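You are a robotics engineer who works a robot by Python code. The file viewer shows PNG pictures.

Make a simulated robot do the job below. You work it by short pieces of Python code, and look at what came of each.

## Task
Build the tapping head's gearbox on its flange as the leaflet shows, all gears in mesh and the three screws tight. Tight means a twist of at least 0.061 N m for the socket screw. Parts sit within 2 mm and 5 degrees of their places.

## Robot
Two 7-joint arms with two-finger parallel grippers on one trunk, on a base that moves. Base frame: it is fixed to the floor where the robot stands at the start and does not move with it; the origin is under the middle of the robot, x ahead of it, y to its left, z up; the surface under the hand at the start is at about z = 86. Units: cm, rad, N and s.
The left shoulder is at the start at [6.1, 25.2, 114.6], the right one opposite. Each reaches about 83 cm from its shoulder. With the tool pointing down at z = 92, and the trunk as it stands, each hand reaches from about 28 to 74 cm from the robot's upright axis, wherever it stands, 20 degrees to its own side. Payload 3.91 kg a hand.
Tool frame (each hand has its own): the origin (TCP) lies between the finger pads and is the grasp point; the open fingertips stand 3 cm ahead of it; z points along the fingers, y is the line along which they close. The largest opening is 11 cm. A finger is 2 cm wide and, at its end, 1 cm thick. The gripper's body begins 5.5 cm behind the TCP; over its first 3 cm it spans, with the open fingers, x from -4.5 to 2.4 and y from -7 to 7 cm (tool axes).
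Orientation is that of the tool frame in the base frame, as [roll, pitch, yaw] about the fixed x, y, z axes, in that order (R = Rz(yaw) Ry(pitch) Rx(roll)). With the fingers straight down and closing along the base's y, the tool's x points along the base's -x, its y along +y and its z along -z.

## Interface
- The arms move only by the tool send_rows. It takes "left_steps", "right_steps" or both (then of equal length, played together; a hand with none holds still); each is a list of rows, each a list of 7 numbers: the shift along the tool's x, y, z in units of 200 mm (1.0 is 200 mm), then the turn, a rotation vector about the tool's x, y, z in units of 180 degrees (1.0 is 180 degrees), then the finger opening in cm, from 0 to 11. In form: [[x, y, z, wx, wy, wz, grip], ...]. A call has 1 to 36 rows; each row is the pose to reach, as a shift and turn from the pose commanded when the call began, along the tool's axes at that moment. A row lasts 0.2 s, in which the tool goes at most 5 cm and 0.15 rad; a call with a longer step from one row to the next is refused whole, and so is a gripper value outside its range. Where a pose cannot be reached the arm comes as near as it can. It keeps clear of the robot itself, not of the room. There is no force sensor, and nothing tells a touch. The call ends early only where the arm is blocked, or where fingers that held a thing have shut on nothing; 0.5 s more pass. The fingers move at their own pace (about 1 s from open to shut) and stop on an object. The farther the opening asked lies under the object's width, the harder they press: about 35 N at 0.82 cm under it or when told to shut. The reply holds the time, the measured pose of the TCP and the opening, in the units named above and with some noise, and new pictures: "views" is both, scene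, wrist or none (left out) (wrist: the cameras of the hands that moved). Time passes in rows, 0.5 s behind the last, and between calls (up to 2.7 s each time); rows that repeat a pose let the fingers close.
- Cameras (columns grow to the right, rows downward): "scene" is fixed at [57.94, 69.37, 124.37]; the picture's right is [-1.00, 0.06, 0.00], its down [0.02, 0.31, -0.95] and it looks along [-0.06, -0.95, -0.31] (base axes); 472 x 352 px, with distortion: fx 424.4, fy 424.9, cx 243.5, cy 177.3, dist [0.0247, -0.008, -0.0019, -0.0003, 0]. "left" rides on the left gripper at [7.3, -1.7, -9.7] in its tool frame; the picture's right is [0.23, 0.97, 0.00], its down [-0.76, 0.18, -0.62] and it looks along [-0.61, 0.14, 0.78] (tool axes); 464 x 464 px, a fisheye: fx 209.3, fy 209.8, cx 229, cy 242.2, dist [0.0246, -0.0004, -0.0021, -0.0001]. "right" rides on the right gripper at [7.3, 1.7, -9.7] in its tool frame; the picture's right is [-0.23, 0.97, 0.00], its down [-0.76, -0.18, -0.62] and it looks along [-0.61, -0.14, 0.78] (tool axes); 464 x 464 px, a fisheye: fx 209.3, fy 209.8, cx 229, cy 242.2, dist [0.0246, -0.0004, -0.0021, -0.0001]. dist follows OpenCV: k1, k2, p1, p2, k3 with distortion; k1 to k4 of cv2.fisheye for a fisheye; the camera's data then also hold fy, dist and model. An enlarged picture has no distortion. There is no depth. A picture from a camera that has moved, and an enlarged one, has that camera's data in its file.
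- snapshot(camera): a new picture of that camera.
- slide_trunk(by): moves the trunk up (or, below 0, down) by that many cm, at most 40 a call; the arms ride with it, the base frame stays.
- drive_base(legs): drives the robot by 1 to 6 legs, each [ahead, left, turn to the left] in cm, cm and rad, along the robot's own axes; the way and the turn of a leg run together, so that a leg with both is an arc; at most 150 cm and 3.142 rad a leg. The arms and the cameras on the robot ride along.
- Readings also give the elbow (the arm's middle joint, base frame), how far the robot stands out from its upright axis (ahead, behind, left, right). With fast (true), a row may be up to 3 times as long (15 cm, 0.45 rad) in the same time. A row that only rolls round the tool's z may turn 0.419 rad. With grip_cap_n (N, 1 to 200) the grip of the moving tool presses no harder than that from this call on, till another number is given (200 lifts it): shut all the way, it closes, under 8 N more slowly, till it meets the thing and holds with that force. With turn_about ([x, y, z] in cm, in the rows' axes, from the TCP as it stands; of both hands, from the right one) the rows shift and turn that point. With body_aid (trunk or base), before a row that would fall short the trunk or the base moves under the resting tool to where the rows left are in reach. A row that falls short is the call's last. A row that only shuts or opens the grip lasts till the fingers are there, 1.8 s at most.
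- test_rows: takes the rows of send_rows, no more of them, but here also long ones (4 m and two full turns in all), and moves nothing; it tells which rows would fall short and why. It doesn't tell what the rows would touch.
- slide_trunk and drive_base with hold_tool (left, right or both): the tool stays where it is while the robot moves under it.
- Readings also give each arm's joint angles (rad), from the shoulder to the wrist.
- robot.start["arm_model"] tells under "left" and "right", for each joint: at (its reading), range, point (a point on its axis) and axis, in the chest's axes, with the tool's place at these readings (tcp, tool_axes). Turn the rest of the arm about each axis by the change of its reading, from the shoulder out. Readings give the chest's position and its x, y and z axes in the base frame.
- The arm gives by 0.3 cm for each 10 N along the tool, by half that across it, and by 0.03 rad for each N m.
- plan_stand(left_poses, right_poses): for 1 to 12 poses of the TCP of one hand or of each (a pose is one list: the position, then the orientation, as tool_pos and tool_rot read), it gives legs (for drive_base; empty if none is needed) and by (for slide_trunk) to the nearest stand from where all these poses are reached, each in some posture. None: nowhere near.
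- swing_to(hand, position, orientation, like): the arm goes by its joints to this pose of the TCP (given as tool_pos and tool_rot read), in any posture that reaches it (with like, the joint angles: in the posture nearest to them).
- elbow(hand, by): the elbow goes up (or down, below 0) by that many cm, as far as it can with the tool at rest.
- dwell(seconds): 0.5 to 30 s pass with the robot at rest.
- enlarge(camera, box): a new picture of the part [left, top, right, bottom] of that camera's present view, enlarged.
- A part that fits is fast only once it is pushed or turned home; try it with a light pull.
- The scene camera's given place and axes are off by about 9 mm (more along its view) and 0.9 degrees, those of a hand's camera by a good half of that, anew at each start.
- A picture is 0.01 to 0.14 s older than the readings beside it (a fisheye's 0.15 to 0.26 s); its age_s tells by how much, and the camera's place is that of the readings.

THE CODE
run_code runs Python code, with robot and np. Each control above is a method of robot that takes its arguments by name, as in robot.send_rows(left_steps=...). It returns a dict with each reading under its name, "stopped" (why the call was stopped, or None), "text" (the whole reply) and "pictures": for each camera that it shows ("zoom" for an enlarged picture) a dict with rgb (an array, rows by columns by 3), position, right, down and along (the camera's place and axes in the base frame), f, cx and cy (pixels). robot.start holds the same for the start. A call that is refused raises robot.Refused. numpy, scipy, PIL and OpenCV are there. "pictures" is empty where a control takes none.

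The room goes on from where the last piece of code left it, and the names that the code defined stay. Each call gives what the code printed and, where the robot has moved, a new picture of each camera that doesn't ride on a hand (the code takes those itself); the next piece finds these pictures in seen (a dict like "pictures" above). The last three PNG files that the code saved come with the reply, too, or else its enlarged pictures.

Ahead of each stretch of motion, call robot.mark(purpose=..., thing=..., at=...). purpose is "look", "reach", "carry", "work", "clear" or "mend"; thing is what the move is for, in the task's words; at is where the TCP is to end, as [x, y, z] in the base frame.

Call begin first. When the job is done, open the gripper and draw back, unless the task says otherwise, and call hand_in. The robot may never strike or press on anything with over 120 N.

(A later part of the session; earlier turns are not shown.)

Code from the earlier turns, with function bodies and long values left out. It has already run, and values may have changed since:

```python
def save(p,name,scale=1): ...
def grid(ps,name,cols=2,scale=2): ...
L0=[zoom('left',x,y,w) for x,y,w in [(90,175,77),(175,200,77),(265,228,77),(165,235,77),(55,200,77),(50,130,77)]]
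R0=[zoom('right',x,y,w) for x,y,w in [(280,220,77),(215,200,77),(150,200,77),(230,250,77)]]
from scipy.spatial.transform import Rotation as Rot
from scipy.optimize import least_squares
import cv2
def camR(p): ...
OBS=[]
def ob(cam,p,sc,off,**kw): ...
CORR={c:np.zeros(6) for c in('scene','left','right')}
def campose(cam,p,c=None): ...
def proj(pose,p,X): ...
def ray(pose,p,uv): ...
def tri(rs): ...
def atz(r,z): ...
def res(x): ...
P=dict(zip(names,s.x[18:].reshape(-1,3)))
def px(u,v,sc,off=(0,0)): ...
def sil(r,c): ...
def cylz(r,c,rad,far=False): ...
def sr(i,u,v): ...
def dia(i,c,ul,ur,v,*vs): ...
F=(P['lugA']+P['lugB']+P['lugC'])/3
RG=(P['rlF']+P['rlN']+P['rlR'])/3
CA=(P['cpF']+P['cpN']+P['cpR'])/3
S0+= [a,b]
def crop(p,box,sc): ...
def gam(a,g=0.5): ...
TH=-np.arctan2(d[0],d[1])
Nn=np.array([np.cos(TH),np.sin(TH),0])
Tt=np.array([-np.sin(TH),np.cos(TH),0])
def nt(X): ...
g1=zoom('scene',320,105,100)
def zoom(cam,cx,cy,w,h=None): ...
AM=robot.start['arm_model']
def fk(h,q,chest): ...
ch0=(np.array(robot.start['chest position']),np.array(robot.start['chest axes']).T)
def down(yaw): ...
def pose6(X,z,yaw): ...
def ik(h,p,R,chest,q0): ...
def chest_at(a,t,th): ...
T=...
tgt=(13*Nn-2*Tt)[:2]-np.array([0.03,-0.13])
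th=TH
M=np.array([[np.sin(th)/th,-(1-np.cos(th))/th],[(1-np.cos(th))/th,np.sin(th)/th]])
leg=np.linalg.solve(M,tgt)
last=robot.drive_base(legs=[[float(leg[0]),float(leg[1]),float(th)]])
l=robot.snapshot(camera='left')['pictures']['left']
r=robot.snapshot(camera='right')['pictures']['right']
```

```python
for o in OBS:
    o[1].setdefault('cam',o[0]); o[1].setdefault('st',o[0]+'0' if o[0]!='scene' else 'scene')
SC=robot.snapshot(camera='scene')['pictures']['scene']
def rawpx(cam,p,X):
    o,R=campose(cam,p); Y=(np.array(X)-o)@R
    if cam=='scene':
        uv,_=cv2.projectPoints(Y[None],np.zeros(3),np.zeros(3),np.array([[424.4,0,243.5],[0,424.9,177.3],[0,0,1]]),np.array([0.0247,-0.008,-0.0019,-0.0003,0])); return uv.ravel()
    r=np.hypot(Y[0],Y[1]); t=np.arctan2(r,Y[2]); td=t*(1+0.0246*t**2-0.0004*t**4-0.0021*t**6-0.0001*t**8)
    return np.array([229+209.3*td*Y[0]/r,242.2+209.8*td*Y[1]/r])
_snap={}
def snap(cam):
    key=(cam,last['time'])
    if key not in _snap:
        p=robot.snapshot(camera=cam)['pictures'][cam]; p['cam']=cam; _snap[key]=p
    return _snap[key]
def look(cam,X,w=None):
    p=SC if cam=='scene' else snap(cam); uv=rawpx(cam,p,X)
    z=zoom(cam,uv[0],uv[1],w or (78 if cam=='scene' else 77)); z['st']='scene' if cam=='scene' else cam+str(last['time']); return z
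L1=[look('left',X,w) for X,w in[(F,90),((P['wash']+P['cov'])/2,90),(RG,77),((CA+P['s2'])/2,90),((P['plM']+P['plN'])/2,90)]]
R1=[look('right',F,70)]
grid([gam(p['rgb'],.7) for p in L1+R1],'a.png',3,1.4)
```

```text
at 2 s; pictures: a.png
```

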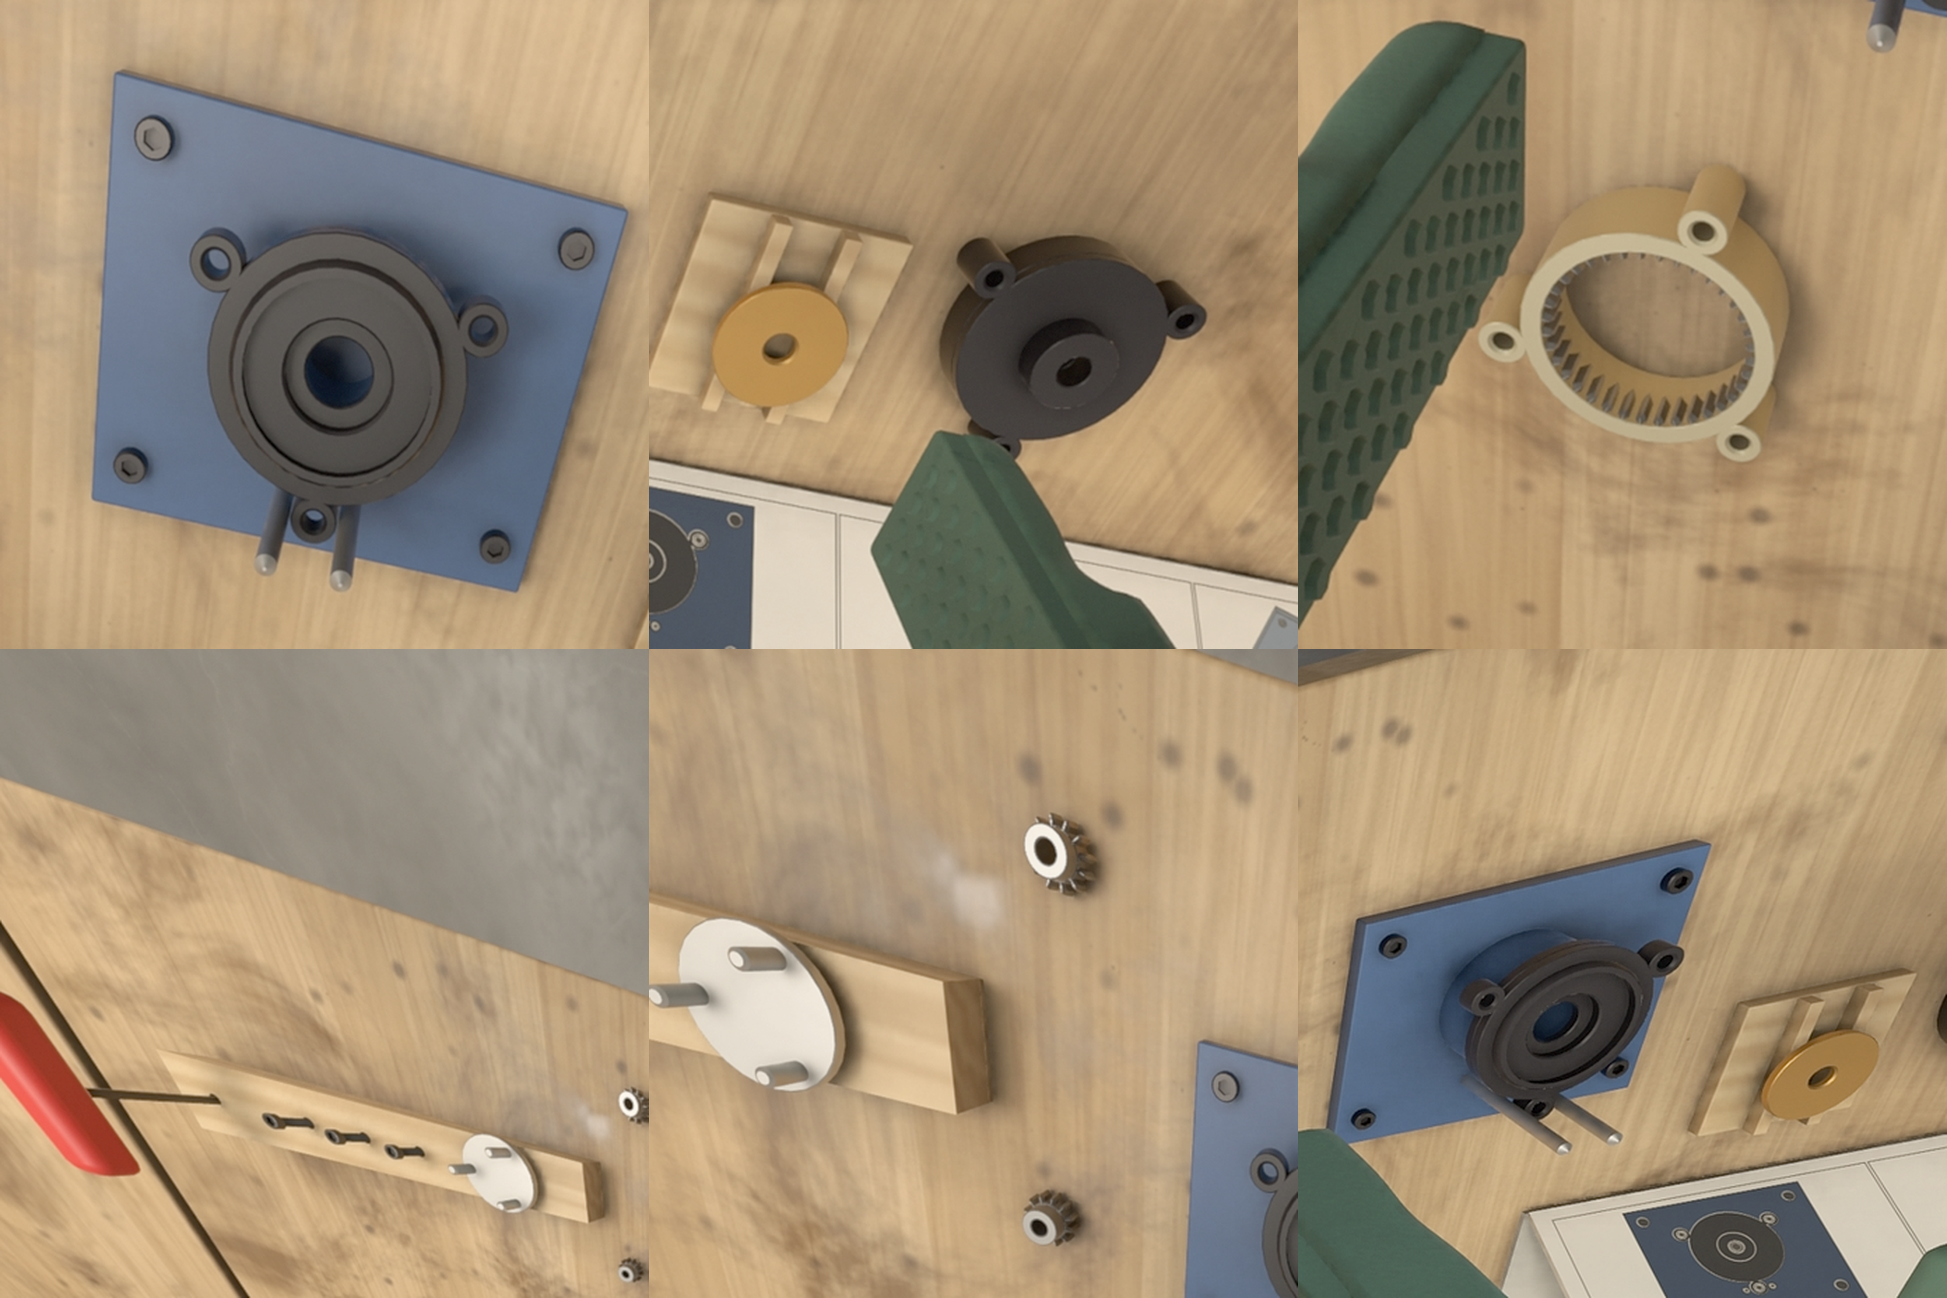

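```python
ob('left',L1[0],1.4,(0,0),pinR=(265,567),pinL=(340,583),lugA=(313,521),lugB=(483,330),lugC=(215,261),bNR=(152,139),bNL=(576,250),bFL=(495,549),bFR=(128,467),cNR=(116,72),cNL=(627,211),cFL=(517,592),cFR=(92,498))
ob('left',L1[1],1.4,(649,0),wash=(780,347),cov=(1074,372),clN=(993,277),clL=(1187,320),fPp=(938,432),fPm=(871,548))
ob('left',L1[2],1.4,(1298,0),rlN=(1702,232),rlR=(1501,341),rlF=(1738,443),fMp=(1525,41),fMm=(1524,238))
ob('left',L1[3],1.4,(0,649),s3=(269,1121),s2=(331,1136),s1=(391,1152),keyhole=(215,1099))
ob('left',L1[4],1.4,(649,649),plN=(1045,851),plM=(1039,1227),cpN=(735,957),cpR=(656,996),cpF=(763,1078),blkNL=(944,980),blkFL=(956,1115))
ob('right',R1[0],1.4,(1298,649),pinR=(1565,1150),pinL=(1616,1139),lugB=(1665,960),lugC=(1487,1000),bNR=(1395,946),bNL=(1679,881),bFL=(1616,1070),bFR=(1363,1120),wash=(1822,1076),cNL=(1711,843),cNR=(1365,921))
ob('right',R0[0],1.4,(0,0),fPp=(534,36),fPm=(531,232)); ob('right',R0[2],1.4,(0,649),fMp=(402,1114),fMm=(479,1256))
FG={'fPp':(1,1),'fPm':(-1,1),'fMp':(1,-1),'fMm':(-1,-1)}
ST={}
def BA():
    global P,F,RG,CA
    names=sorted({o[2] for o in OBS if o[2] not in FG and len({q[1]['st'] for q in OBS if q[2]==o[2]})>1})
    sts=sorted({o[1]['st'] for o in OBS}-{'scene'}); ns=len(sts)
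    for n in names:
        if n not in P: P[n]=tri([ray(campose(c,p),p,uv) for c,p,k,uv in OBS if k==n])
    def nom(c):
        s=-1 if c=='left' else 1
        al=np.array([-0.6068,-s*0.1420,0.7820]); ri=np.array([-s*0.2280,0.9737,0]); return {'position':np.array([7.3,s*1.7,-9.7]),'right':ri,'down':np.cross(al,ri),'along':al}
    def res(x):
        C={c:x[6*i:6*i+6] for i,c in enumerate(CORR)}; fg=x[18:21]; S=dict(zip(sts,x[21:21+6*ns].reshape(-1,6))); S['scene']=np.zeros(6); X=dict(zip(names,x[21+6*ns:].reshape(-1,3)))
        r=[];pc={}
        for c,p,k,uv in OBS:
            if k in X:
                if p['st'] not in pc: pc[p['st']]=campose(c,p,C[c]+S[p['st']])
                r.append((proj(pc[p['st']],p,X[k])-uv)/0.7)
            elif k in FG: r.append((proj(campose(c,nom(c),C[c]),p,np.array([FG[k][0]*fg[0],FG[k][1]*fg[1],fg[2]]))-uv)/2)
        r.append(C['scene']/[.5,.5,.9,.01,.01,.01]);r.append(C['left']/[.3,.3,.4,.006,.006,.006]);r.append(C['right']/[.3,.3,.4,.006,.006,.006])
        r.append((fg-[1,5.5,3])/[.05,.03,.05])
        for s in sts: r.append(S[s]/[.08,.08,.08,.001,.001,.001])
        r.append([(X[a][2]-X[b][2])/0.02 for a,b in[('bFL','bNL'),('bNL','bNR'),('bNR','bFR'),('plF','plM'),('plM','plN'),('s1','s3'),('k1','k2'),('k2','k3'),('blkNL','blkNR'),('lugA','lugB'),('lugB','lugC')]])
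        return np.concatenate(r)
    s=least_squares(res,np.r_[np.concatenate(list(CORR.values())),1,5.5,3,np.zeros(6*ns),np.concatenate([P[n] for n in names])],loss='soft_l1',max_nfev=40)
    for i,c in enumerate(CORR): CORR[c]=s.x[6*i:6*i+6]
    ST.update(zip(sts,s.x[21:21+6*ns].reshape(-1,6))); P.update(zip(names,s.x[21+6*ns:].reshape(-1,3)))
    F=(P['lugA']+P['lugB']+P['lugC'])/3; RG=(P['rlF']+P['rlN']+P['rlR'])/3; CA=(P['cpF']+P['cpN']+P['cpR'])/3
    print(CORR,s.x[18:21],ST,np.sqrt(np.mean(s.fun**2)),np.abs(s.fun).max())
    return {c:campose(c,nom(c)) for c in('left','right')}
HE=BA()
print(' '.join(f"{n}{P[n].round(2)}" for n in P)); print(F,RG,CA,[np.linalg.norm(P[k]-F) for k in('lugA','lugB','lugC')]); print(HE)
```

```text
{'scene': array([-0.522,  0.463, -1.159,  0.   , -0.008, -0.011]), 'left': array([-0.33 , -0.113, -0.126, -0.001,  0.01 , -0.001]), 'right': array([ 0.008,  0.103,  0.   , -0.006, -0.004, -0.001])} [0.956 5.503 2.999] {'left0': array([-0.017,  0.012,  0.025, -0.   , -0.   ,  0.001]), 'left2.0': array([-0.007, -0.011, -0.133,  0.   ,  0.   , -0.001]), 'right0': array([ 0.025,  0.074,  0.01 , -0.   , -0.   ,  0.001]), 'right2.0': array([-0.035, -0.071,  0.029,  0.   , -0.   , -0.001])} 0.6838568389171977 4.258802097783051
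bFL[ 59.3  -20.2   87.19] bFR[ 54.78 -30.92  87.2 ] bNL[ 51.2  -16.79  87.19] bNR[ 46.71 -27.5   87.2 ] bear[58.99 16.16 86.94] blkFL[ 45.71 -37.04  89.13] blkNL[ 42.02 -35.5   89.14] blkNR[ 32.01 -59.45  89.14] cFL[ 61.09 -19.7   86.69] cFR[ 55.69 -32.51  86.71] cNL[ 50.56 -15.27  86.7 ] cNR[ 45.18 -28.1   86.69] clF[70.82 -4.72 87.62] clL[66.56  0.87 87.64] clN[63.9  -5.62 87.6 ] cov[67.1  -3.16 88.86] cpF[ 43.54 -41.16  92.26] cpN[ 40.65 -39.93  92.31] cpR[ 41.07 -43.03  92.27] k1[57.17 17.96 85.79] k2[60.49 11.   85.8 ] k3[62.48 15.81 85.8 ] keyhole[ 34.62 -58.43  89.14] lugA[ 56.12 -25.18  90.73] lugB[ 51.94 -19.65  90.73] lugC[ 49.23 -26.04  90.73] pinL[ 56.56 -24.24  94.35] pinR[ 55.79 -26.09  94.33] plF[ 60.83 -49.75  87.91] plM[ 50.07 -36.39  87.91] plN[ 39.41 -31.03  87.91] rlF[ 69.28 -34.54  88.31] rlN[ 62.45 -33.32  88.32] rlR[ 64.81 -39.87  88.27] s1[ 39.42 -46.9   91.58] s2[ 38.06 -50.11  91.6 ] s3[ 36.71 -53.35  91.58] sun[52.13 -5.15 90.73] wash[ 65.17 -12.51  87.78]
[ 52.427 -23.623  90.731] [ 65.514 -35.908  88.302] [ 41.753 -41.371  92.282] [np.float64(4.003388062344381), np.float64(4.000809319354138), np.float64(4.008504006516069)]
{'left': (array([ 7.387, -2.06 , -9.728]), array([[ 0.235, -0.76 , -0.605],
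       [ 0.972,  0.179,  0.152],
       [-0.007, -0.624,  0.781]])), 'right': (array([ 7.22 ,  1.69 , -9.764]), array([[-0.23 , -0.758, -0.61 ],
       [ 0.973, -0.177, -0.147],
       [ 0.004, -0.628,  0.778]]))}
at 2 s; pictures: none, as the robot has not moved
```

```python
from scipy.ndimage import gaussian_filter,map_coordinates
from scipy.optimize import minimize
import itertools
Z=np.array([0,0,1.]); ZT=85.8
for o in OBS:
    p=o[1]; p['pose']=campose(o[0],p,CORR[o[0]]+ST.get(p['st'],np.zeros(6)))
def pose_of(p): return p['pose'] if 'pose' in p else campose(p['cam'],p)
def circ(c,r,a0=0,a1=2*np.pi,n=None):
    n=n or max(12,int(abs(a1-a0)*r/0.08)); a=np.linspace(a0,a1,n,endpoint=False)
    return np.c_[np.array(c)+r*np.c_[np.cos(a),np.sin(a),0*a],-np.sin(a),np.cos(a),0*a]
def line(a,b,n=None):
    a=np.array(a);b=np.array(b);L=np.linalg.norm(b-a); n=n or max(4,int(L/0.08)); t=np.linspace(0,1,n)[:,None]
    return np.c_[a+t*(b-a),np.tile((b-a)/L,(n,1))]
def az(o,c): return np.arctan2(o[1]-c[1],o[0]-c[0])
def near(o,c,r,w=1.3): a=az(o,c); return circ(c,r,a-w,a+w)
def far(o,c,r,w=1.3): a=az(o,c)+np.pi; return circ(c,r,a-w,a+w)
def sides(o,c,r,z0,z1):
    a=az(o,c); b=np.arccos(min(r/np.hypot(o[0]-c[0],o[1]-c[1]),1))
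    return np.vstack([line(np.array(c)+[r*np.cos(a+s*b),r*np.sin(a+s*b),z0],np.array(c)+[r*np.cos(a+s*b),r*np.sin(a+s*b),z1]) for s in(1,-1)])
def grads(p,s):
    k=('g',s)
    if k not in p:
        im=(p['rgb']/255.)**0.6
        p[k]=[[gaussian_filter(im[...,c],s,order=o)*s for c in range(3)] for o in((0,1),(1,0))]
    return p[k]
def escore(p,C,s=1.0,pose=None,cap=0.03):
    pose=pose or pose_of(p); uv=proj(pose,p,C[:,:3]); t=proj(pose,p,C[:,:3]+0.01*C[:,3:])-uv; t/=np.linalg.norm(t,axis=1)[:,None]+1e-12
    gx,gy=grads(p,s); co=[uv[:,1],uv[:,0]]; e=0
    for c in range(3): e=e+(map_coordinates(gx[c],co,order=1)*-t[:,1]+map_coordinates(gy[c],co,order=1)*t[:,0])**2
    e=np.sqrt(e/3); return np.log1p(e/cap).sum()
def fit(ps,model,x0,rng,steps=5,sig=(2.0,1.0)):
    x0=np.array(x0,float); rng=np.broadcast_to(rng,x0.shape).astype(float)
    f=lambda x,s:-sum(escore(p,model(x,pose_of(p)[0]),s) for p in ps)
    x=min((x0+rng*np.array(g) for g in itertools.product(np.linspace(-1,1,steps),repeat=len(x0))),key=lambda x:f(x,sig[0])) if steps>1 else x0
    for s in sig:
        x=minimize(f,x,args=(s,),method='Nelder-Mead',options=dict(initial_simplex=np.vstack([x,x+np.diag(rng*0.1*s)]),xatol=5e-4,fatol=1e-2)).x
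    return x
def over(p,C,sc=1.5,g=0.6,box=None,col=(0,255,0),pose=None):
    im=cv2.resize(gam(p['rgb'],g),None,fx=sc,fy=sc,interpolation=cv2.INTER_CUBIC)
    if C is not None:
        for u,v in np.atleast_2d((proj(pose or pose_of(p),p,C[:,:3])+.5)*sc-.5):
            if 0<=u<im.shape[1]-1 and 0<=v<im.shape[0]-1: im[int(round(v)),int(round(u))]=col
    if box is not None: im=im[max(int(box[1]*sc),0):int(box[3]*sc),max(int(box[0]*sc),0):int(box[2]*sc)]
    return im
fp=[S0[0],L0[0],R0[0],L1[0],R1[0]]
out={}
for nm,fn,x0 in[('seat',circ,(1.42,0)),('seatfloor','far',(1.42,-.45)),('hole','far',(0.95,-.45)),('rimin',circ,(2.5,.45)),('rimfloor','far',(2.5,0)),('od','far',(3.4,0))]:
    m=(lambda x,o:circ(F+Z*x[1],x[0])) if fn is circ else (lambda x,o:far(o,F+Z*x[1],x[0],0.9))
    x=fit(fp,m,x0,[.08,.12],7,(1.0,0.7)); out[nm]=(m,x); print(nm,x)
print('bearing',fit([S0[5],L0[2]],lambda x,o:np.vstack([far(o,x[:3],x[3]),circ(x[:3],x[4]),circ(x[:3],x[5])]),[*P['bear'],1.39,1.17,.83],.05,1))
grid([over(p,np.vstack([m(x,pose_of(p)[0]) for m,x in out.values()]),3.5,.45,b) for p,b in[(S0[0],(160,40,360,240)),(L0[0],(150,160,350,360))]],'a.png',2,1)
```

```text
seat [ 1.451 -0.065]
seatfloor [ 1.467 -0.475]
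hole [ 0.98  -0.573]
rimin [2.496 0.448]
rimfloor [2.534 0.026]
od [3.425 0.064]
bearing [59.008 16.168 86.976  1.385  1.151  0.84 ]
at 2 s; pictures: a.png
```

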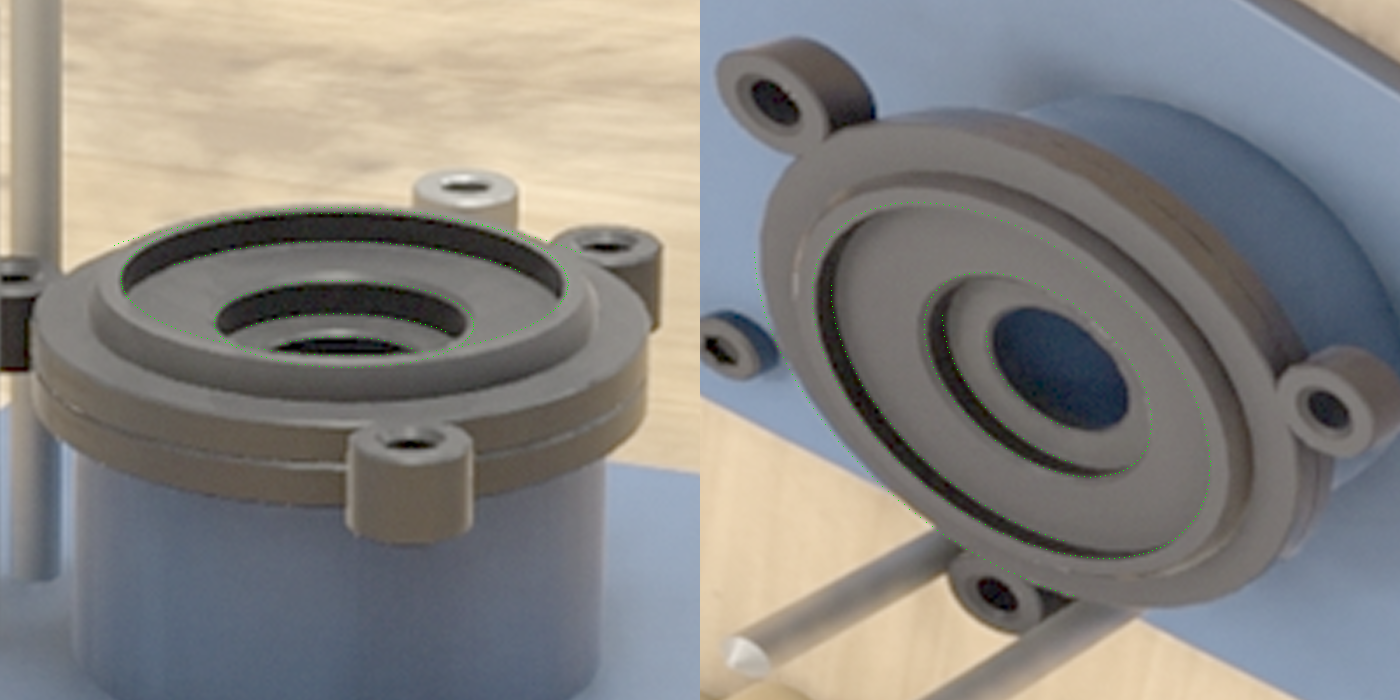

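```python
P['bear']=np.array([59.008,16.168,86.98])
def rd(h): return np.array(last[h+'_tool_pos']),Rot.from_euler('xyz',last[h+'_tool_rot']).as_matrix()
def tool_from(h,pose):
    R=pose[1]@HE[h][1].T; return pose[0]-R@HE[h][0],R
CMD={'left':[tool_from('left',L1[0]['pose'])[0],down(2.737-np.pi),11.0],'right':[tool_from('right',R1[0]['pose'])[0],down(2.736-np.pi),11.0]}
print(CMD['left'][0],CMD['right'][0])
def rows_of(h,poses):
    p0,R0_,_=CMD[h]
    return [[*map(float,R0_.T@(p-p0)/20),*map(float,Rot.from_matrix(R0_.T@R).as_rotvec()/np.pi),float(g)] for p,R,g in poses]
def plan(h,pts,R=None,g=None,v=4.2,acc=1.3,rr=(0,1),gr=(0,0.7),start=None,blend=5):
    p0,Ra,g0=start or CMD[h]; R=Ra if R is None else R; g=g0 if g is None else g
    W=[p0]+[np.array(p,float) for p in pts]; D=[W[0]]
    for i in range(1,len(W)-1):
        a,b,c=W[i-1:i+2]; la=np.linalg.norm(b-a); lc=np.linalg.norm(c-b)
        A=b+(a-b)*min(blend/la,0.5); B=b+(c-b)*min(blend/lc,0.5)
        D+=[(1-t)**2*A+2*t*(1-t)*b+t*t*B for t in np.linspace(0,1,12)]
    D=np.array(D+[W[-1]]); S=np.r_[0,np.cumsum(np.linalg.norm(np.diff(D,axis=0),axis=1))]; L=max(S[-1],1e-6)
    rv=Rot.from_matrix(Ra.T@R).as_rotvec()
    for n in range(1,80):
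        k=np.arange(n); w=np.minimum(np.minimum((k+0.7)*acc,(n-k-0.3)*acc),v)
        if w.sum()<L: continue
        u=np.cumsum(w)/w.sum(); ur=np.clip((u-rr[0])/(rr[1]-rr[0]),0,1)
        if np.diff(np.r_[0,ur]).max()*np.linalg.norm(rv)<0.145: break
    ug=np.clip((u-gr[0])/(gr[1]-gr[0]),0,1); out=[]; gl=g0
    for a,b,c in zip(u,ur,ug):
        gg=g0+(g-g0)*c
        if c>=1 or (abs(gg-gl)>=0.4 and abs(g-gg)>=0.4): gl=gg
        out.append((np.array([np.interp(a*L,S,D[:,j]) for j in range(3)]),Ra@Rot.from_rotvec(rv*b).as_matrix(),gl))
    return out
def status(h):
    p,R=rd(h); print(h,'t',last['time'],'stopped',last['stopped'],'pos',p,'err',(p-CMD[h][0]).round(2),'roterr',Rot.from_matrix(R@CMD[h][1].T).as_rotvec(),'grip',last[h+'_grip_width'],'q',last[h+'_joint angles'],'chest z',last['chest position'][2])
def send(h,poses,quiet=False,**kw):
    global last
    last=robot.send_rows(**{h+'_steps':rows_of(h,poses)},views='none',**kw); CMD[h]=list(poses[-1])
    if not quiet: status(h)
    if last['stopped']: print(last['text'])
    return not last['stopped']
def test(h,poses): return robot.test_rows(**{h+'_steps':rows_of(h,poses)})['text']
def mark(pu,th,at): robot.mark(purpose=pu,thing=th,at=[round(float(v),2) for v in at])
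def at(X,z): return np.array([X[0],X[1],z])
ps=plan('left',[at(P['bear'],101),at(P['bear'],92)],down(TH),4.4,blend=10)
print(len(ps),test('left',ps))
print(test('right',[(at(CA,100),down(TH+.26),6),(at(CA,93),down(TH+.26),6),(at(CA,103),down(TH+.26),6),(at(F,103),down(TH-.25),6),(at(F,94),down(TH-.25),6)]))
mark('reach','bearing',at(P['bear'],89.6)); send('left',ps); print(last['text'])
a=look('left',P['bear'],110); b=look('scene',P['bear']+Z*1.5)
grid([over(p,circ(P['bear'],1.385),1.5,.8) for p in(a,b)],'a.png',2,1)
```

```text
[ 51.557 -20.763 114.495] [ 23.699 -47.749 123.706]
15 every row is in reach
right hand would fall short: row 4, 5 (row 4: joint 2 at its end (1 is at the shoulder); short by 12.2 cm and 0.297 rad; the last pose is in reach with the trunk moved by 5.0 cm; with body_aid the robot looks for a place from which the rows are in reach)
left t 5.5 stopped None pos [59.15 16.23 92.04] err [0.14 0.06 0.04] roterr [-0.002  0.003 -0.004] grip 4.43 q [1.96, 1.522, -1.632, 2.253, -1.648, 1.475, -2.403] chest z 115.57
time: 5.5
left_tool_pos: [59.15, 16.23, 92.04]
left_tool_rot: [-3.139, -0.002, 2.741]
left_grip_width: 4.43
left_joint angles: [1.96, 1.522, -1.632, 2.253, -1.648, 1.475, -2.403]
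left_elbow: [43.54, 42.37, 113.94]
right_tool_pos: [23.73, -47.87, 123.6]
right_tool_rot: [-3.141, 0.002, 2.735]
right_grip_width: 10.97
right_joint angles: [0.56, 2.11, 0.627, 2.126, -0.702, 1.801, -2.327]
right_elbow: [-4.1, -57.57, 133.16]
left joints allow a turn about the tool's z of: [0.524, -5.411]
trunk travel left (down, up): [-40.9, 10.5]
robot x, y, heading: [10.78, -6.21, -0.402]
stands out: [40.7, 28.7, 65.1, 60.9]
chest position: [14.78, -8.27, 115.57]
chest axes: [[0.8266, -0.3552, -0.4366], [0.3948, 0.9188, 0.0], [0.4011, -0.1724, 0.8997]]
at 5 s; pictures: scene, a.png
```

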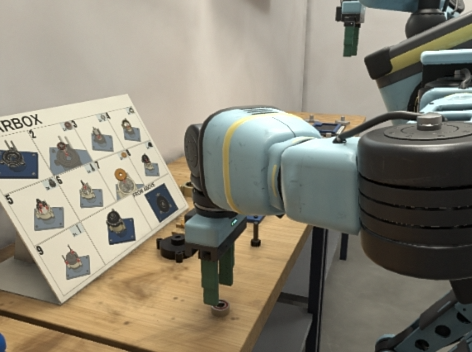

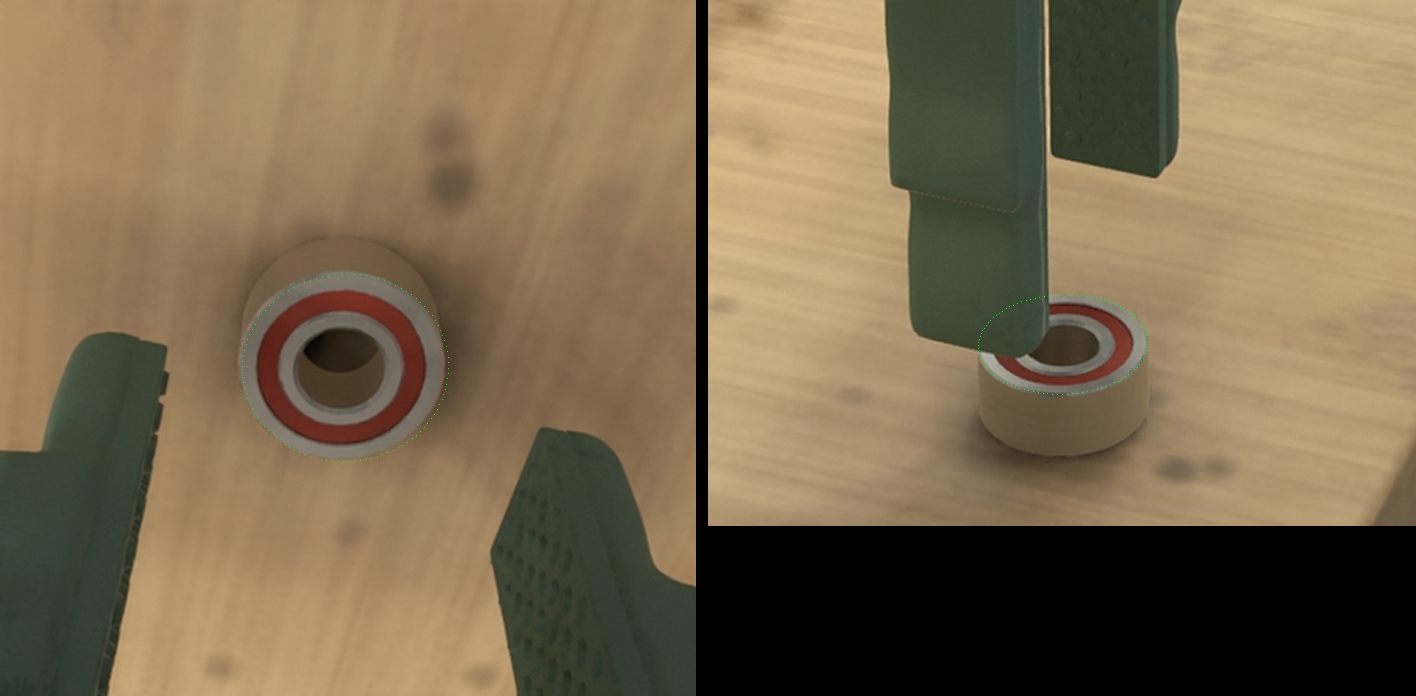

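```python
def bear_m(x,o): return np.vstack([circ(x[:3],1.15),circ(x[:3],.84),far(o,x[:3],1.385)])
x=fit([a],bear_m,P['bear'],.15); pz=pose_of(a); a['pose']=(pz[0]-(x-P['bear']),pz[1])
tp,tR=tool_from('left',a['pose']); print(x-P['bear'],'tool',tp,tp-CMD['left'][0])
def aty(r,y): o,d=r; return o+d*(y-o[1])/d[1]
for uv,y in[((541,428),2.21),((491,550),2.21)]: print(aty(ray(HE['left'],a,px(*uv,1.5)),y),atz(ray(HE['left'],a,px(*uv,1.5)),3))
print(atz(ray(HE['left'],a,px(166,346,1.5)),3))
for uv in[(1051,154),(1157,177)]:
    o,d=ray(pose_of(b),b,px(*uv,1.5,(708,0))); print(aty((tR.T@(o-tp),tR.T@d),-2.21))
```

```text
[ 0.013 -0.061 -0.111] tool [59.087 16.114 92.097] [ 0.079 -0.054  0.097]
[1.026 2.21  2.834] [0.943 2.266 3.   ]
[-0.824  2.21   2.871] [-0.908  2.254  3.   ]
[ 0.96  -2.281  3.   ]
[-1.066 -2.21   3.141]
[ 0.858 -2.21   3.153]
at 5 s; pictures: none, as the robot has not moved
```

```python
def hold(ps,g=None,n=1): p,R,g0=ps[-1]; return [(p,R,g0 if g is None else g)]*n
h='left'; gp=at(CMD[h][0]+[-.15,.07,0],89.6)
ps=plan(h,[gp],acc=.7); ps+=hold(ps); ps+=hold(ps,1.9)
mark('reach','bearing',gp); send(h,ps)
ps=plan(h,[at(gp,100.5),at(F,100.5),at(F,95.7)],blend=7)
mark('carry','bearing',at(F,94.2)); send(h,ps)
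def flange_m(x,o,inner=True):
    c=F+x[:3]; C=[circ(c+Z*.448,2.496),circ(c-Z*.065,1.451)] if inner else []
    for k in range(3):
        l=c+4*np.array([np.cos(TH+k*2*np.pi/3),np.sin(TH+k*2*np.pi/3),0]); C+=[circ(l,.65)]
    return np.vstack(C+[circ(c,3.41)])
a=look('left',F+Z*1.2,150); b=look('scene',F+Z*1.5)
C=np.vstack([flange_m(np.zeros(3),None),circ(CMD[h][0]-Z*2.6,1.385)])
grid([over(a,C,1.8,.6),over(b,C,2.4,.6,(70,0,400,351))],'a.png',2,1)
```

```text
left t 7.3 stopped None pos [58.92 16.25 89.45] err [ 0.06  0.01 -0.15] roterr [-0.002  0.003 -0.004] grip 2.69 q [1.904, 1.517, -1.663, 2.244, -1.705, 1.408, -2.4] chest z 115.57
left t 8.9 stopped stopped in row 7 (left hand): the held thing left the tool; the commanded pose is now the measured one pos [ 57.32   6.3  100.47] err [ 4.89 29.92  4.77] roterr [ 0.001  0.003 -0.003] grip 1.65 q [2.138, 1.225, -1.534, 2.278, -1.443, 1.658, -2.079] chest z 115.55
time: 8.9
left_tool_pos: [57.32, 6.3, 100.47]
left_tool_rot: [3.142, -0.003, 2.742]
left_grip_width: 1.65
left_joint angles: [2.138, 1.225, -1.534, 2.278, -1.443, 1.658, -2.079]
left_elbow: [51.23, 36.69, 116.56]
right_tool_pos: [23.79, -47.89, 123.63]
right_tool_rot: [-3.141, 0.0, 2.735]
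right_grip_width: 10.97
right_joint angles: [0.557, 2.11, 0.625, 2.128, -0.703, 1.799, -2.325]
right_elbow: [-4.03, -57.86, 133.47]
left joints allow a turn about the tool's z of: [0.873, -5.061]
trunk travel left (down, up): [-41.0, 10.5]
robot x, y, heading: [10.78, -6.22, -0.4]
stands out: [42.8, 28.7, 62.0, 61.0]
chest position: [14.73, -8.46, 115.55]
chest axes: [[0.8271, -0.355, -0.4358], [0.3947, 0.9188, 0.0006], [0.4002, -0.1725, 0.9]]
stopped in row 7 (left hand): the held thing left the tool; the commanded pose is now the measured one
at 9 s; pictures: scene, a.png
```

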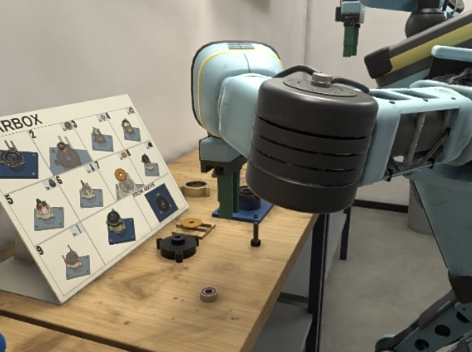

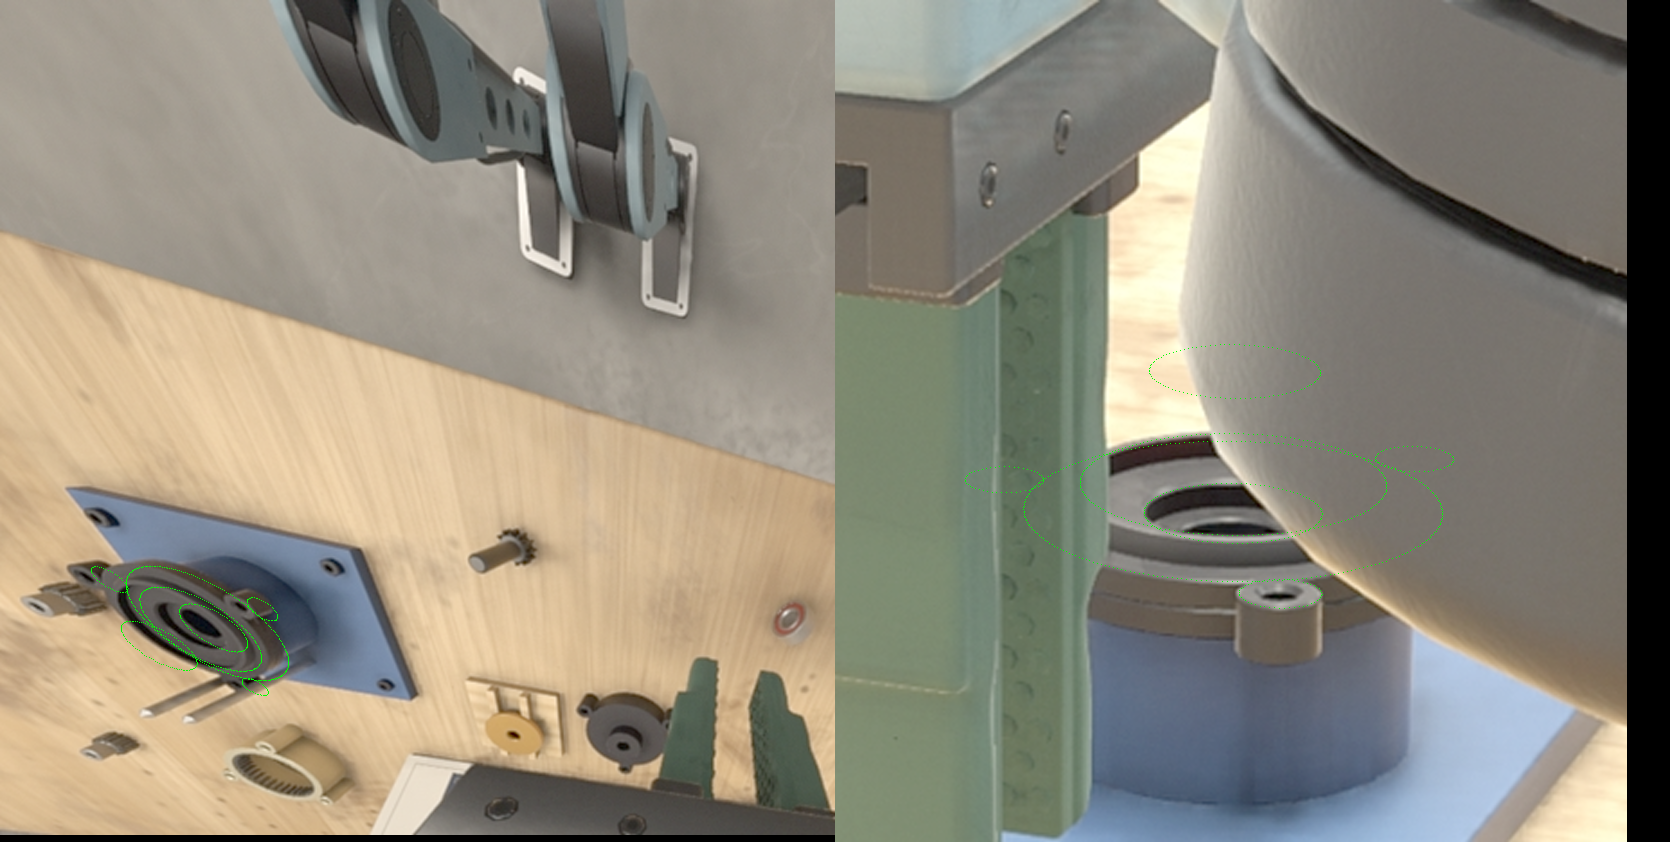

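```python
_snap.clear()
b=zoom('scene',212,296,78); s=robot.snapshot(camera='scene')['pictures']['scene']; l=snap('left')
print(l['position'],l['age_s'])
a=look('left',[60,12,86.5],110)
grid([s,b,l,a],'a.png',4,1)
```

```text
[ 49.92   7.62 110.13] 0.204
at 9 s; pictures: a.png
```

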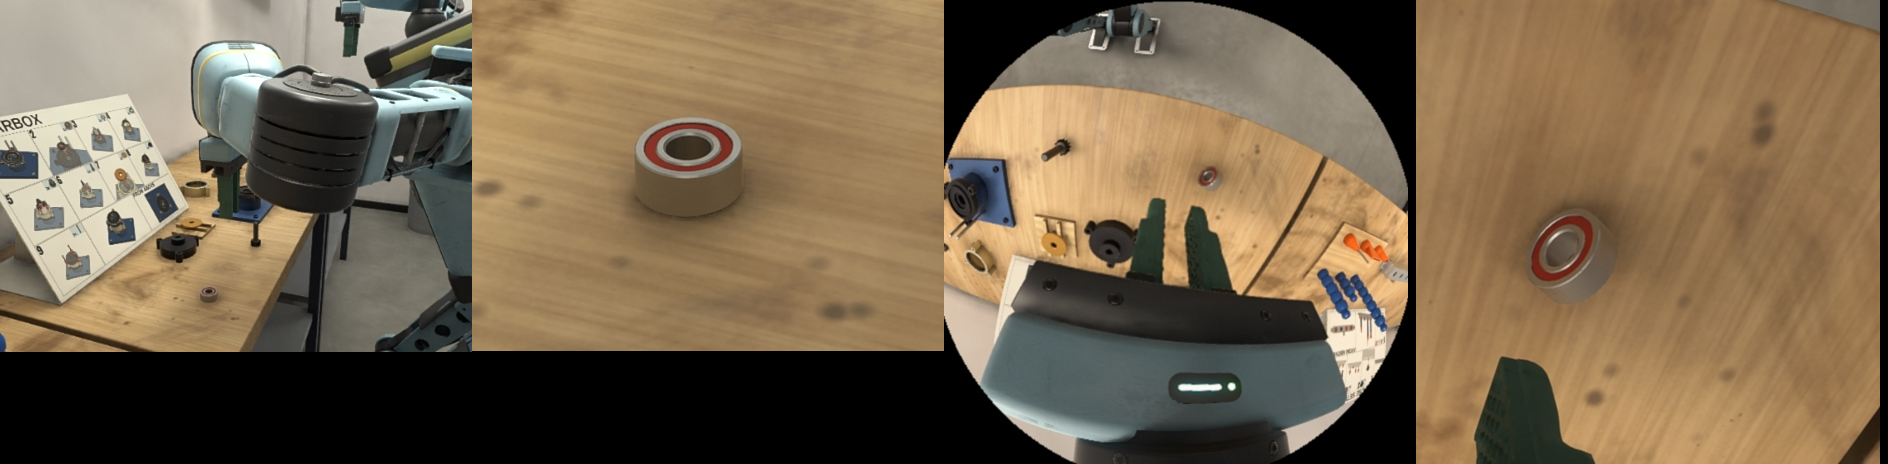

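```python
def resync(h):
    p,R=rd(h); p2,R2=tool_from(h,campose(h,snap(h)))
    CMD[h]=[(p+p2)/2,R,CMD[h][2]]
def send(h,poses,quiet=False,**kw):
    global last
    last=robot.send_rows(**{h+'_steps':rows_of(h,poses)},views='none',**kw); CMD[h]=list(poses[-1])
    if not quiet or last['stopped']: status(h)
    if last['stopped']:
        resync(h); raise RuntimeError(last['stopped'])
resync('left')
x0=atz(ray(pose_of(b),b,(216,147)),86.98); P['bear2']=at(fit([b],lambda x,o:bear_m(at(x,86.98),o),x0[:2],.15),86.98); print(P['bear2'])
B=P['bear2']; mark('mend','bearing',at(B,89.2))
send('left',plan('left',[at(B,96),at(B,91.5)],down(TH+.003),4.4))
a=look('left',B,110); b=look('scene',B+Z*1.5)
x=fit([a],bear_m,B,.15); pz=pose_of(a); a['pose']=(pz[0]-(x-B),pz[1])
tp,tR=tool_from('left',a['pose']); print(x-B,'tool',tp,tp-CMD['left'][0])
def fing(tp,tR,w):
    C=[]
    for s in(1,-1):
        q=[tp+tR@np.array(v) for v in[(-.96,s*w/2,1),(-.96,s*w/2,3),(.96,s*w/2,3),(.96,s*w/2,1)]]; C+=[line(q[i],q[i+1]) for i in range(3)]
    return np.vstack(C)
C=np.vstack([circ(B,1.385),fing(tp,tR,4.45)])
grid([over(p,C,1.5,.8) for p in(a,b)],'a.png',2,1)
```

```text
[60.832 12.552 86.98 ]
left t 10.4 stopped None pos [60.74 12.73 91.3 ] err [-0.09  0.18 -0.2 ] roterr [-0.001 -0.004  0.001] grip 4.36 q [1.929, 1.395, -1.62, 2.192, -1.667, 1.466, -2.327] chest z 115.55
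[-0.006  0.019 -0.463] tool [60.801 12.782 91.703] [-0.031  0.23   0.203]
at 10 s; pictures: scene, a.png
```

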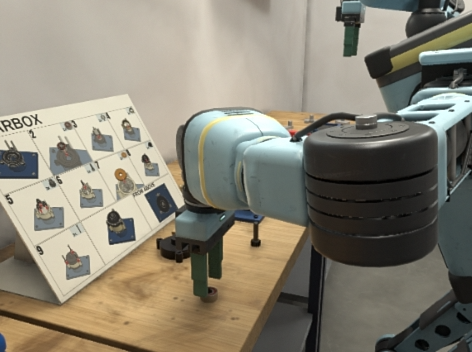

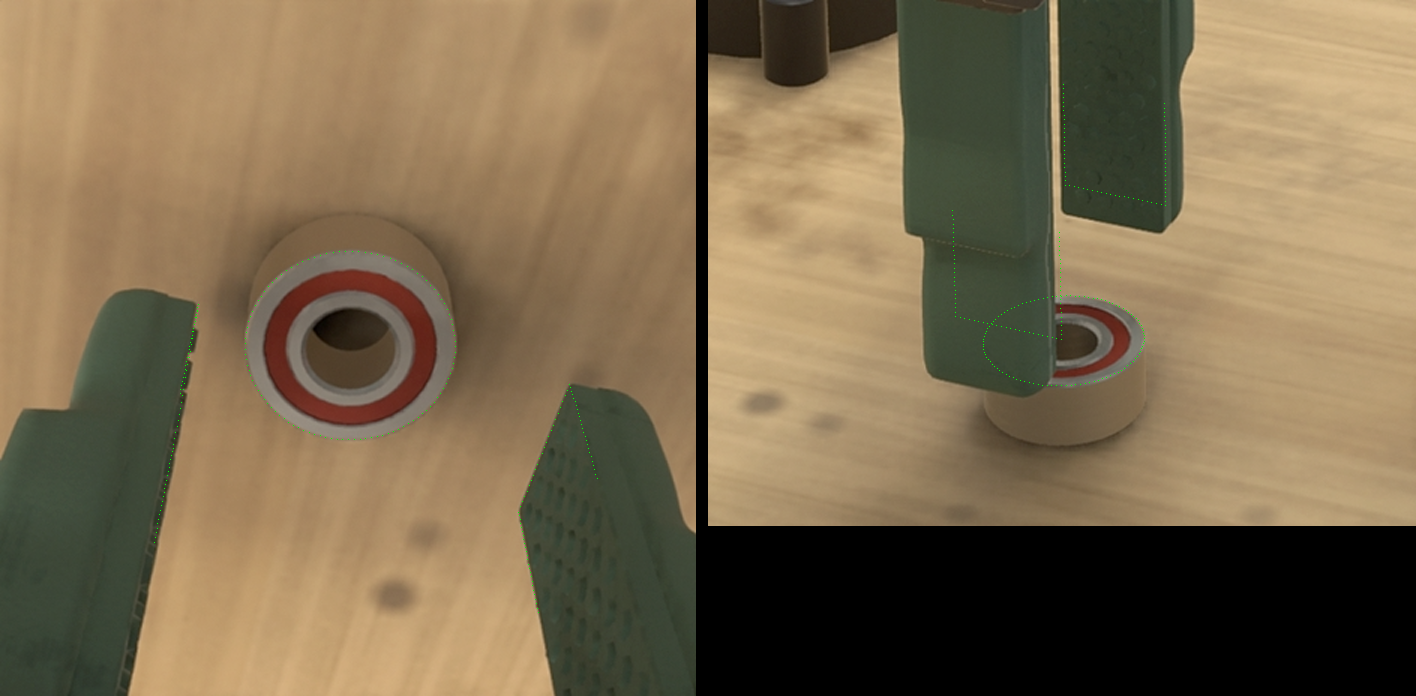

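```python
_snap.clear()
a2=look('left',B,110); print(a['position'],a2['position'],a['age_s'],a2['age_s'])
x=fit([a2],bear_m,B,.15); pz=pose_of(a2); a2['pose']=(pz[0]-(x-B),pz[1])
tp,tR=tool_from('left',a2['pose']); print(x-B,'tool',tp,tp-CMD['left'][0])
```

```text
[ 53.39  14.04 100.93] [ 53.39  14.04 100.93] 0.205 0.205
[-0.005  0.019 -0.464] tool [60.8   12.782 91.705] [-0.032  0.23   0.205]
at 10 s; pictures: 075_zoom.png
```

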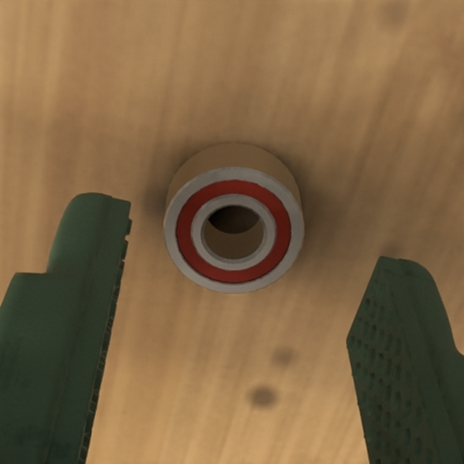

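```python
def settle(ps):
    p,R,g=ps[-1]; q=ps[-2][0] if len(ps)>1 else p
    return ps[:-1]+[(p+(q-p)*0.12,R,g),(p+(q-p)*0.01,R,g),(p,R,g)]
h='left'; CMD[h][0]=np.array([60.81,12.76,91.25])
gp=at(B,89.15)
ps=plan(h,[gp],acc=.6); ps+=hold(ps); ps+=hold(ps,1.9)
send(h,ps,grip_cap_n=15)
a0=look('left',B,110); b0=look('scene',B+Z*1.5)
mark('carry','bearing',at(F,93.8))
send(h,settle(plan(h,[gp+Z*1.5],acc=.6)))
a=look('left',B+Z*1.5,110); b=look('scene',B+Z*1.5)
for p in(a0,a):
    p['pose']=HE['left']; print(fit([p],bear_m,[0,0,2.2],.15))
grid([a0,b0,a,b],'a.png',4,1)
```

```text
left t 12.6 stopped None pos [60.92 12.54 89.26] err [ 0.09 -0.01  0.11] roterr [-0.001 -0.004  0.001] grip 2.65 q [1.885, 1.377, -1.637, 2.175, -1.707, 1.421, -2.32] chest z 115.55
left t 13.7 stopped None pos [60.9  12.3  91.01] err [ 0.07 -0.25  0.36] roterr [-0.001 -0.004  0.001] grip 2.65 q [1.909, 1.381, -1.609, 2.183, -1.674, 1.461, -2.32] chest z 115.55
[0.078 0.023 2.405]
[0.095 0.017 2.376]
at 14 s; pictures: scene, a.png
```

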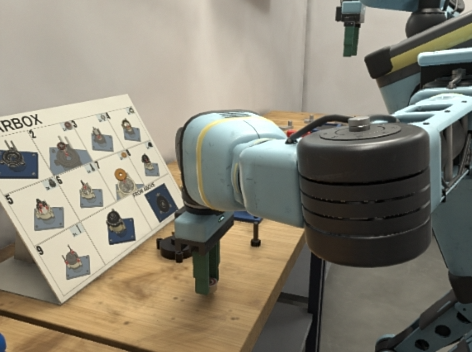

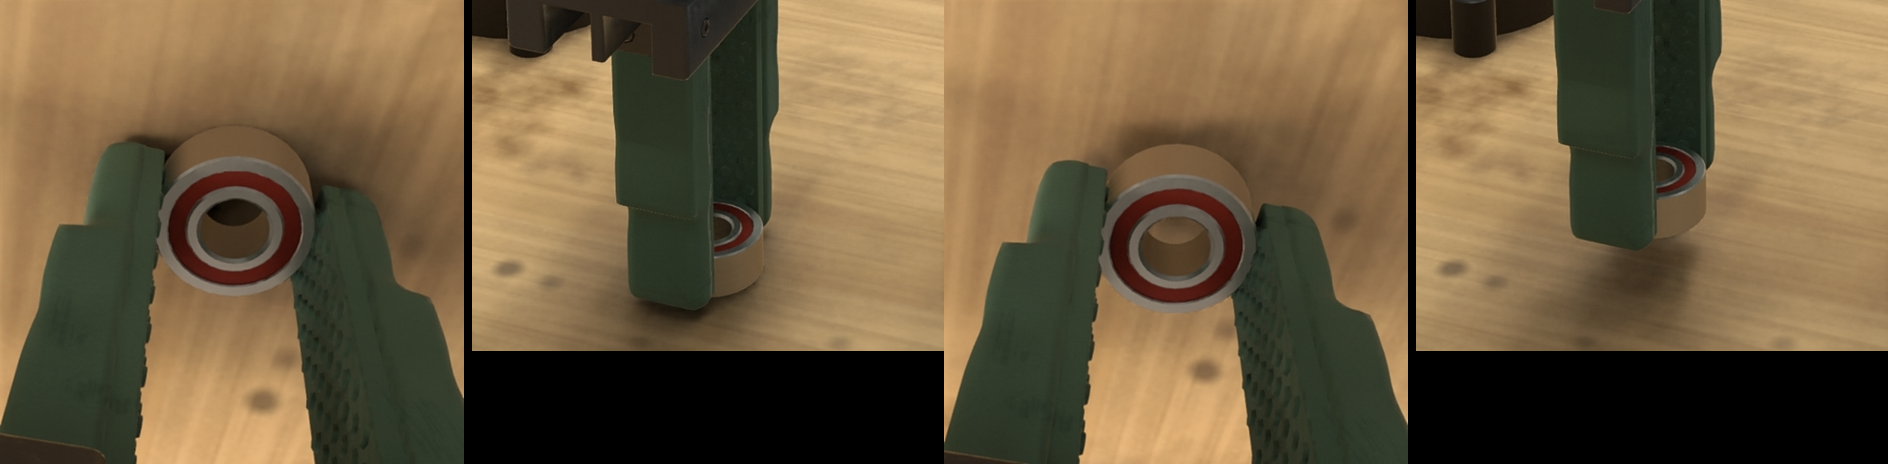

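```python
CH=[]
def fkpos(h):
    c=(np.array(last['chest position']),np.array(last['chest axes']).T)
    if CH and np.linalg.norm(c[0]-np.mean([q[1][0] for q in CH],0))>0.5: CH.clear()
    if not CH or CH[-1][0]!=last['time']: CH.append((last['time'],c))
    return fk(h,last[h+'_joint angles'],c)[0]
def status(h):
    p,R=rd(h); print(h,'t',last['time'],last['stopped'] or '','cmd',CMD[h][0].round(2),'err',(p-CMD[h][0]).round(2),'fk err',(fkpos(h)-CMD[h][0]).round(2),'roterr',Rot.from_matrix(R@CMD[h][1].T).as_rotvec(),'grip',last[h+'_grip_width'],'q7',last[h+'_joint angles'][6],'chest',last['chest position'])
status(h)
ps=settle(plan(h,[at(gp,98.5),at(F,98.5),at(F,95.4)],v=3.6,acc=1.0,blend=6))
send(h,ps)
a=look('left',F+Z*1.2,150); b=look('scene',F+Z*1.5)
C=np.vstack([flange_m(np.zeros(3),None),circ(CMD[h][0]-Z*2.3,1.385),fing(CMD[h][0],CMD[h][1],2.7)])
grid([over(a,C,1.8,.6),over(b,C,2.4,.6,(70,0,400,351))],'a.png',2,1)
```

```text
left t 13.7  cmd [60.83 12.55 90.65] err [ 0.07 -0.25  0.36] fk err [ 0.18 -0.04  0.23] roterr [-0.001 -0.004  0.001] grip 2.65 q7 -2.32 chest [14.85, -8.27, 115.55]
left t 17.4  cmd [ 52.43 -23.62  95.4 ] err [ 0.08 -0.09  0.21] fk err [-0.01  0.03  0.19] roterr [-0.003 -0.003  0.001] grip 2.65 q7 -1.655 chest [14.69, -8.15, 115.66]
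at 17 s; pictures: scene, a.png
```

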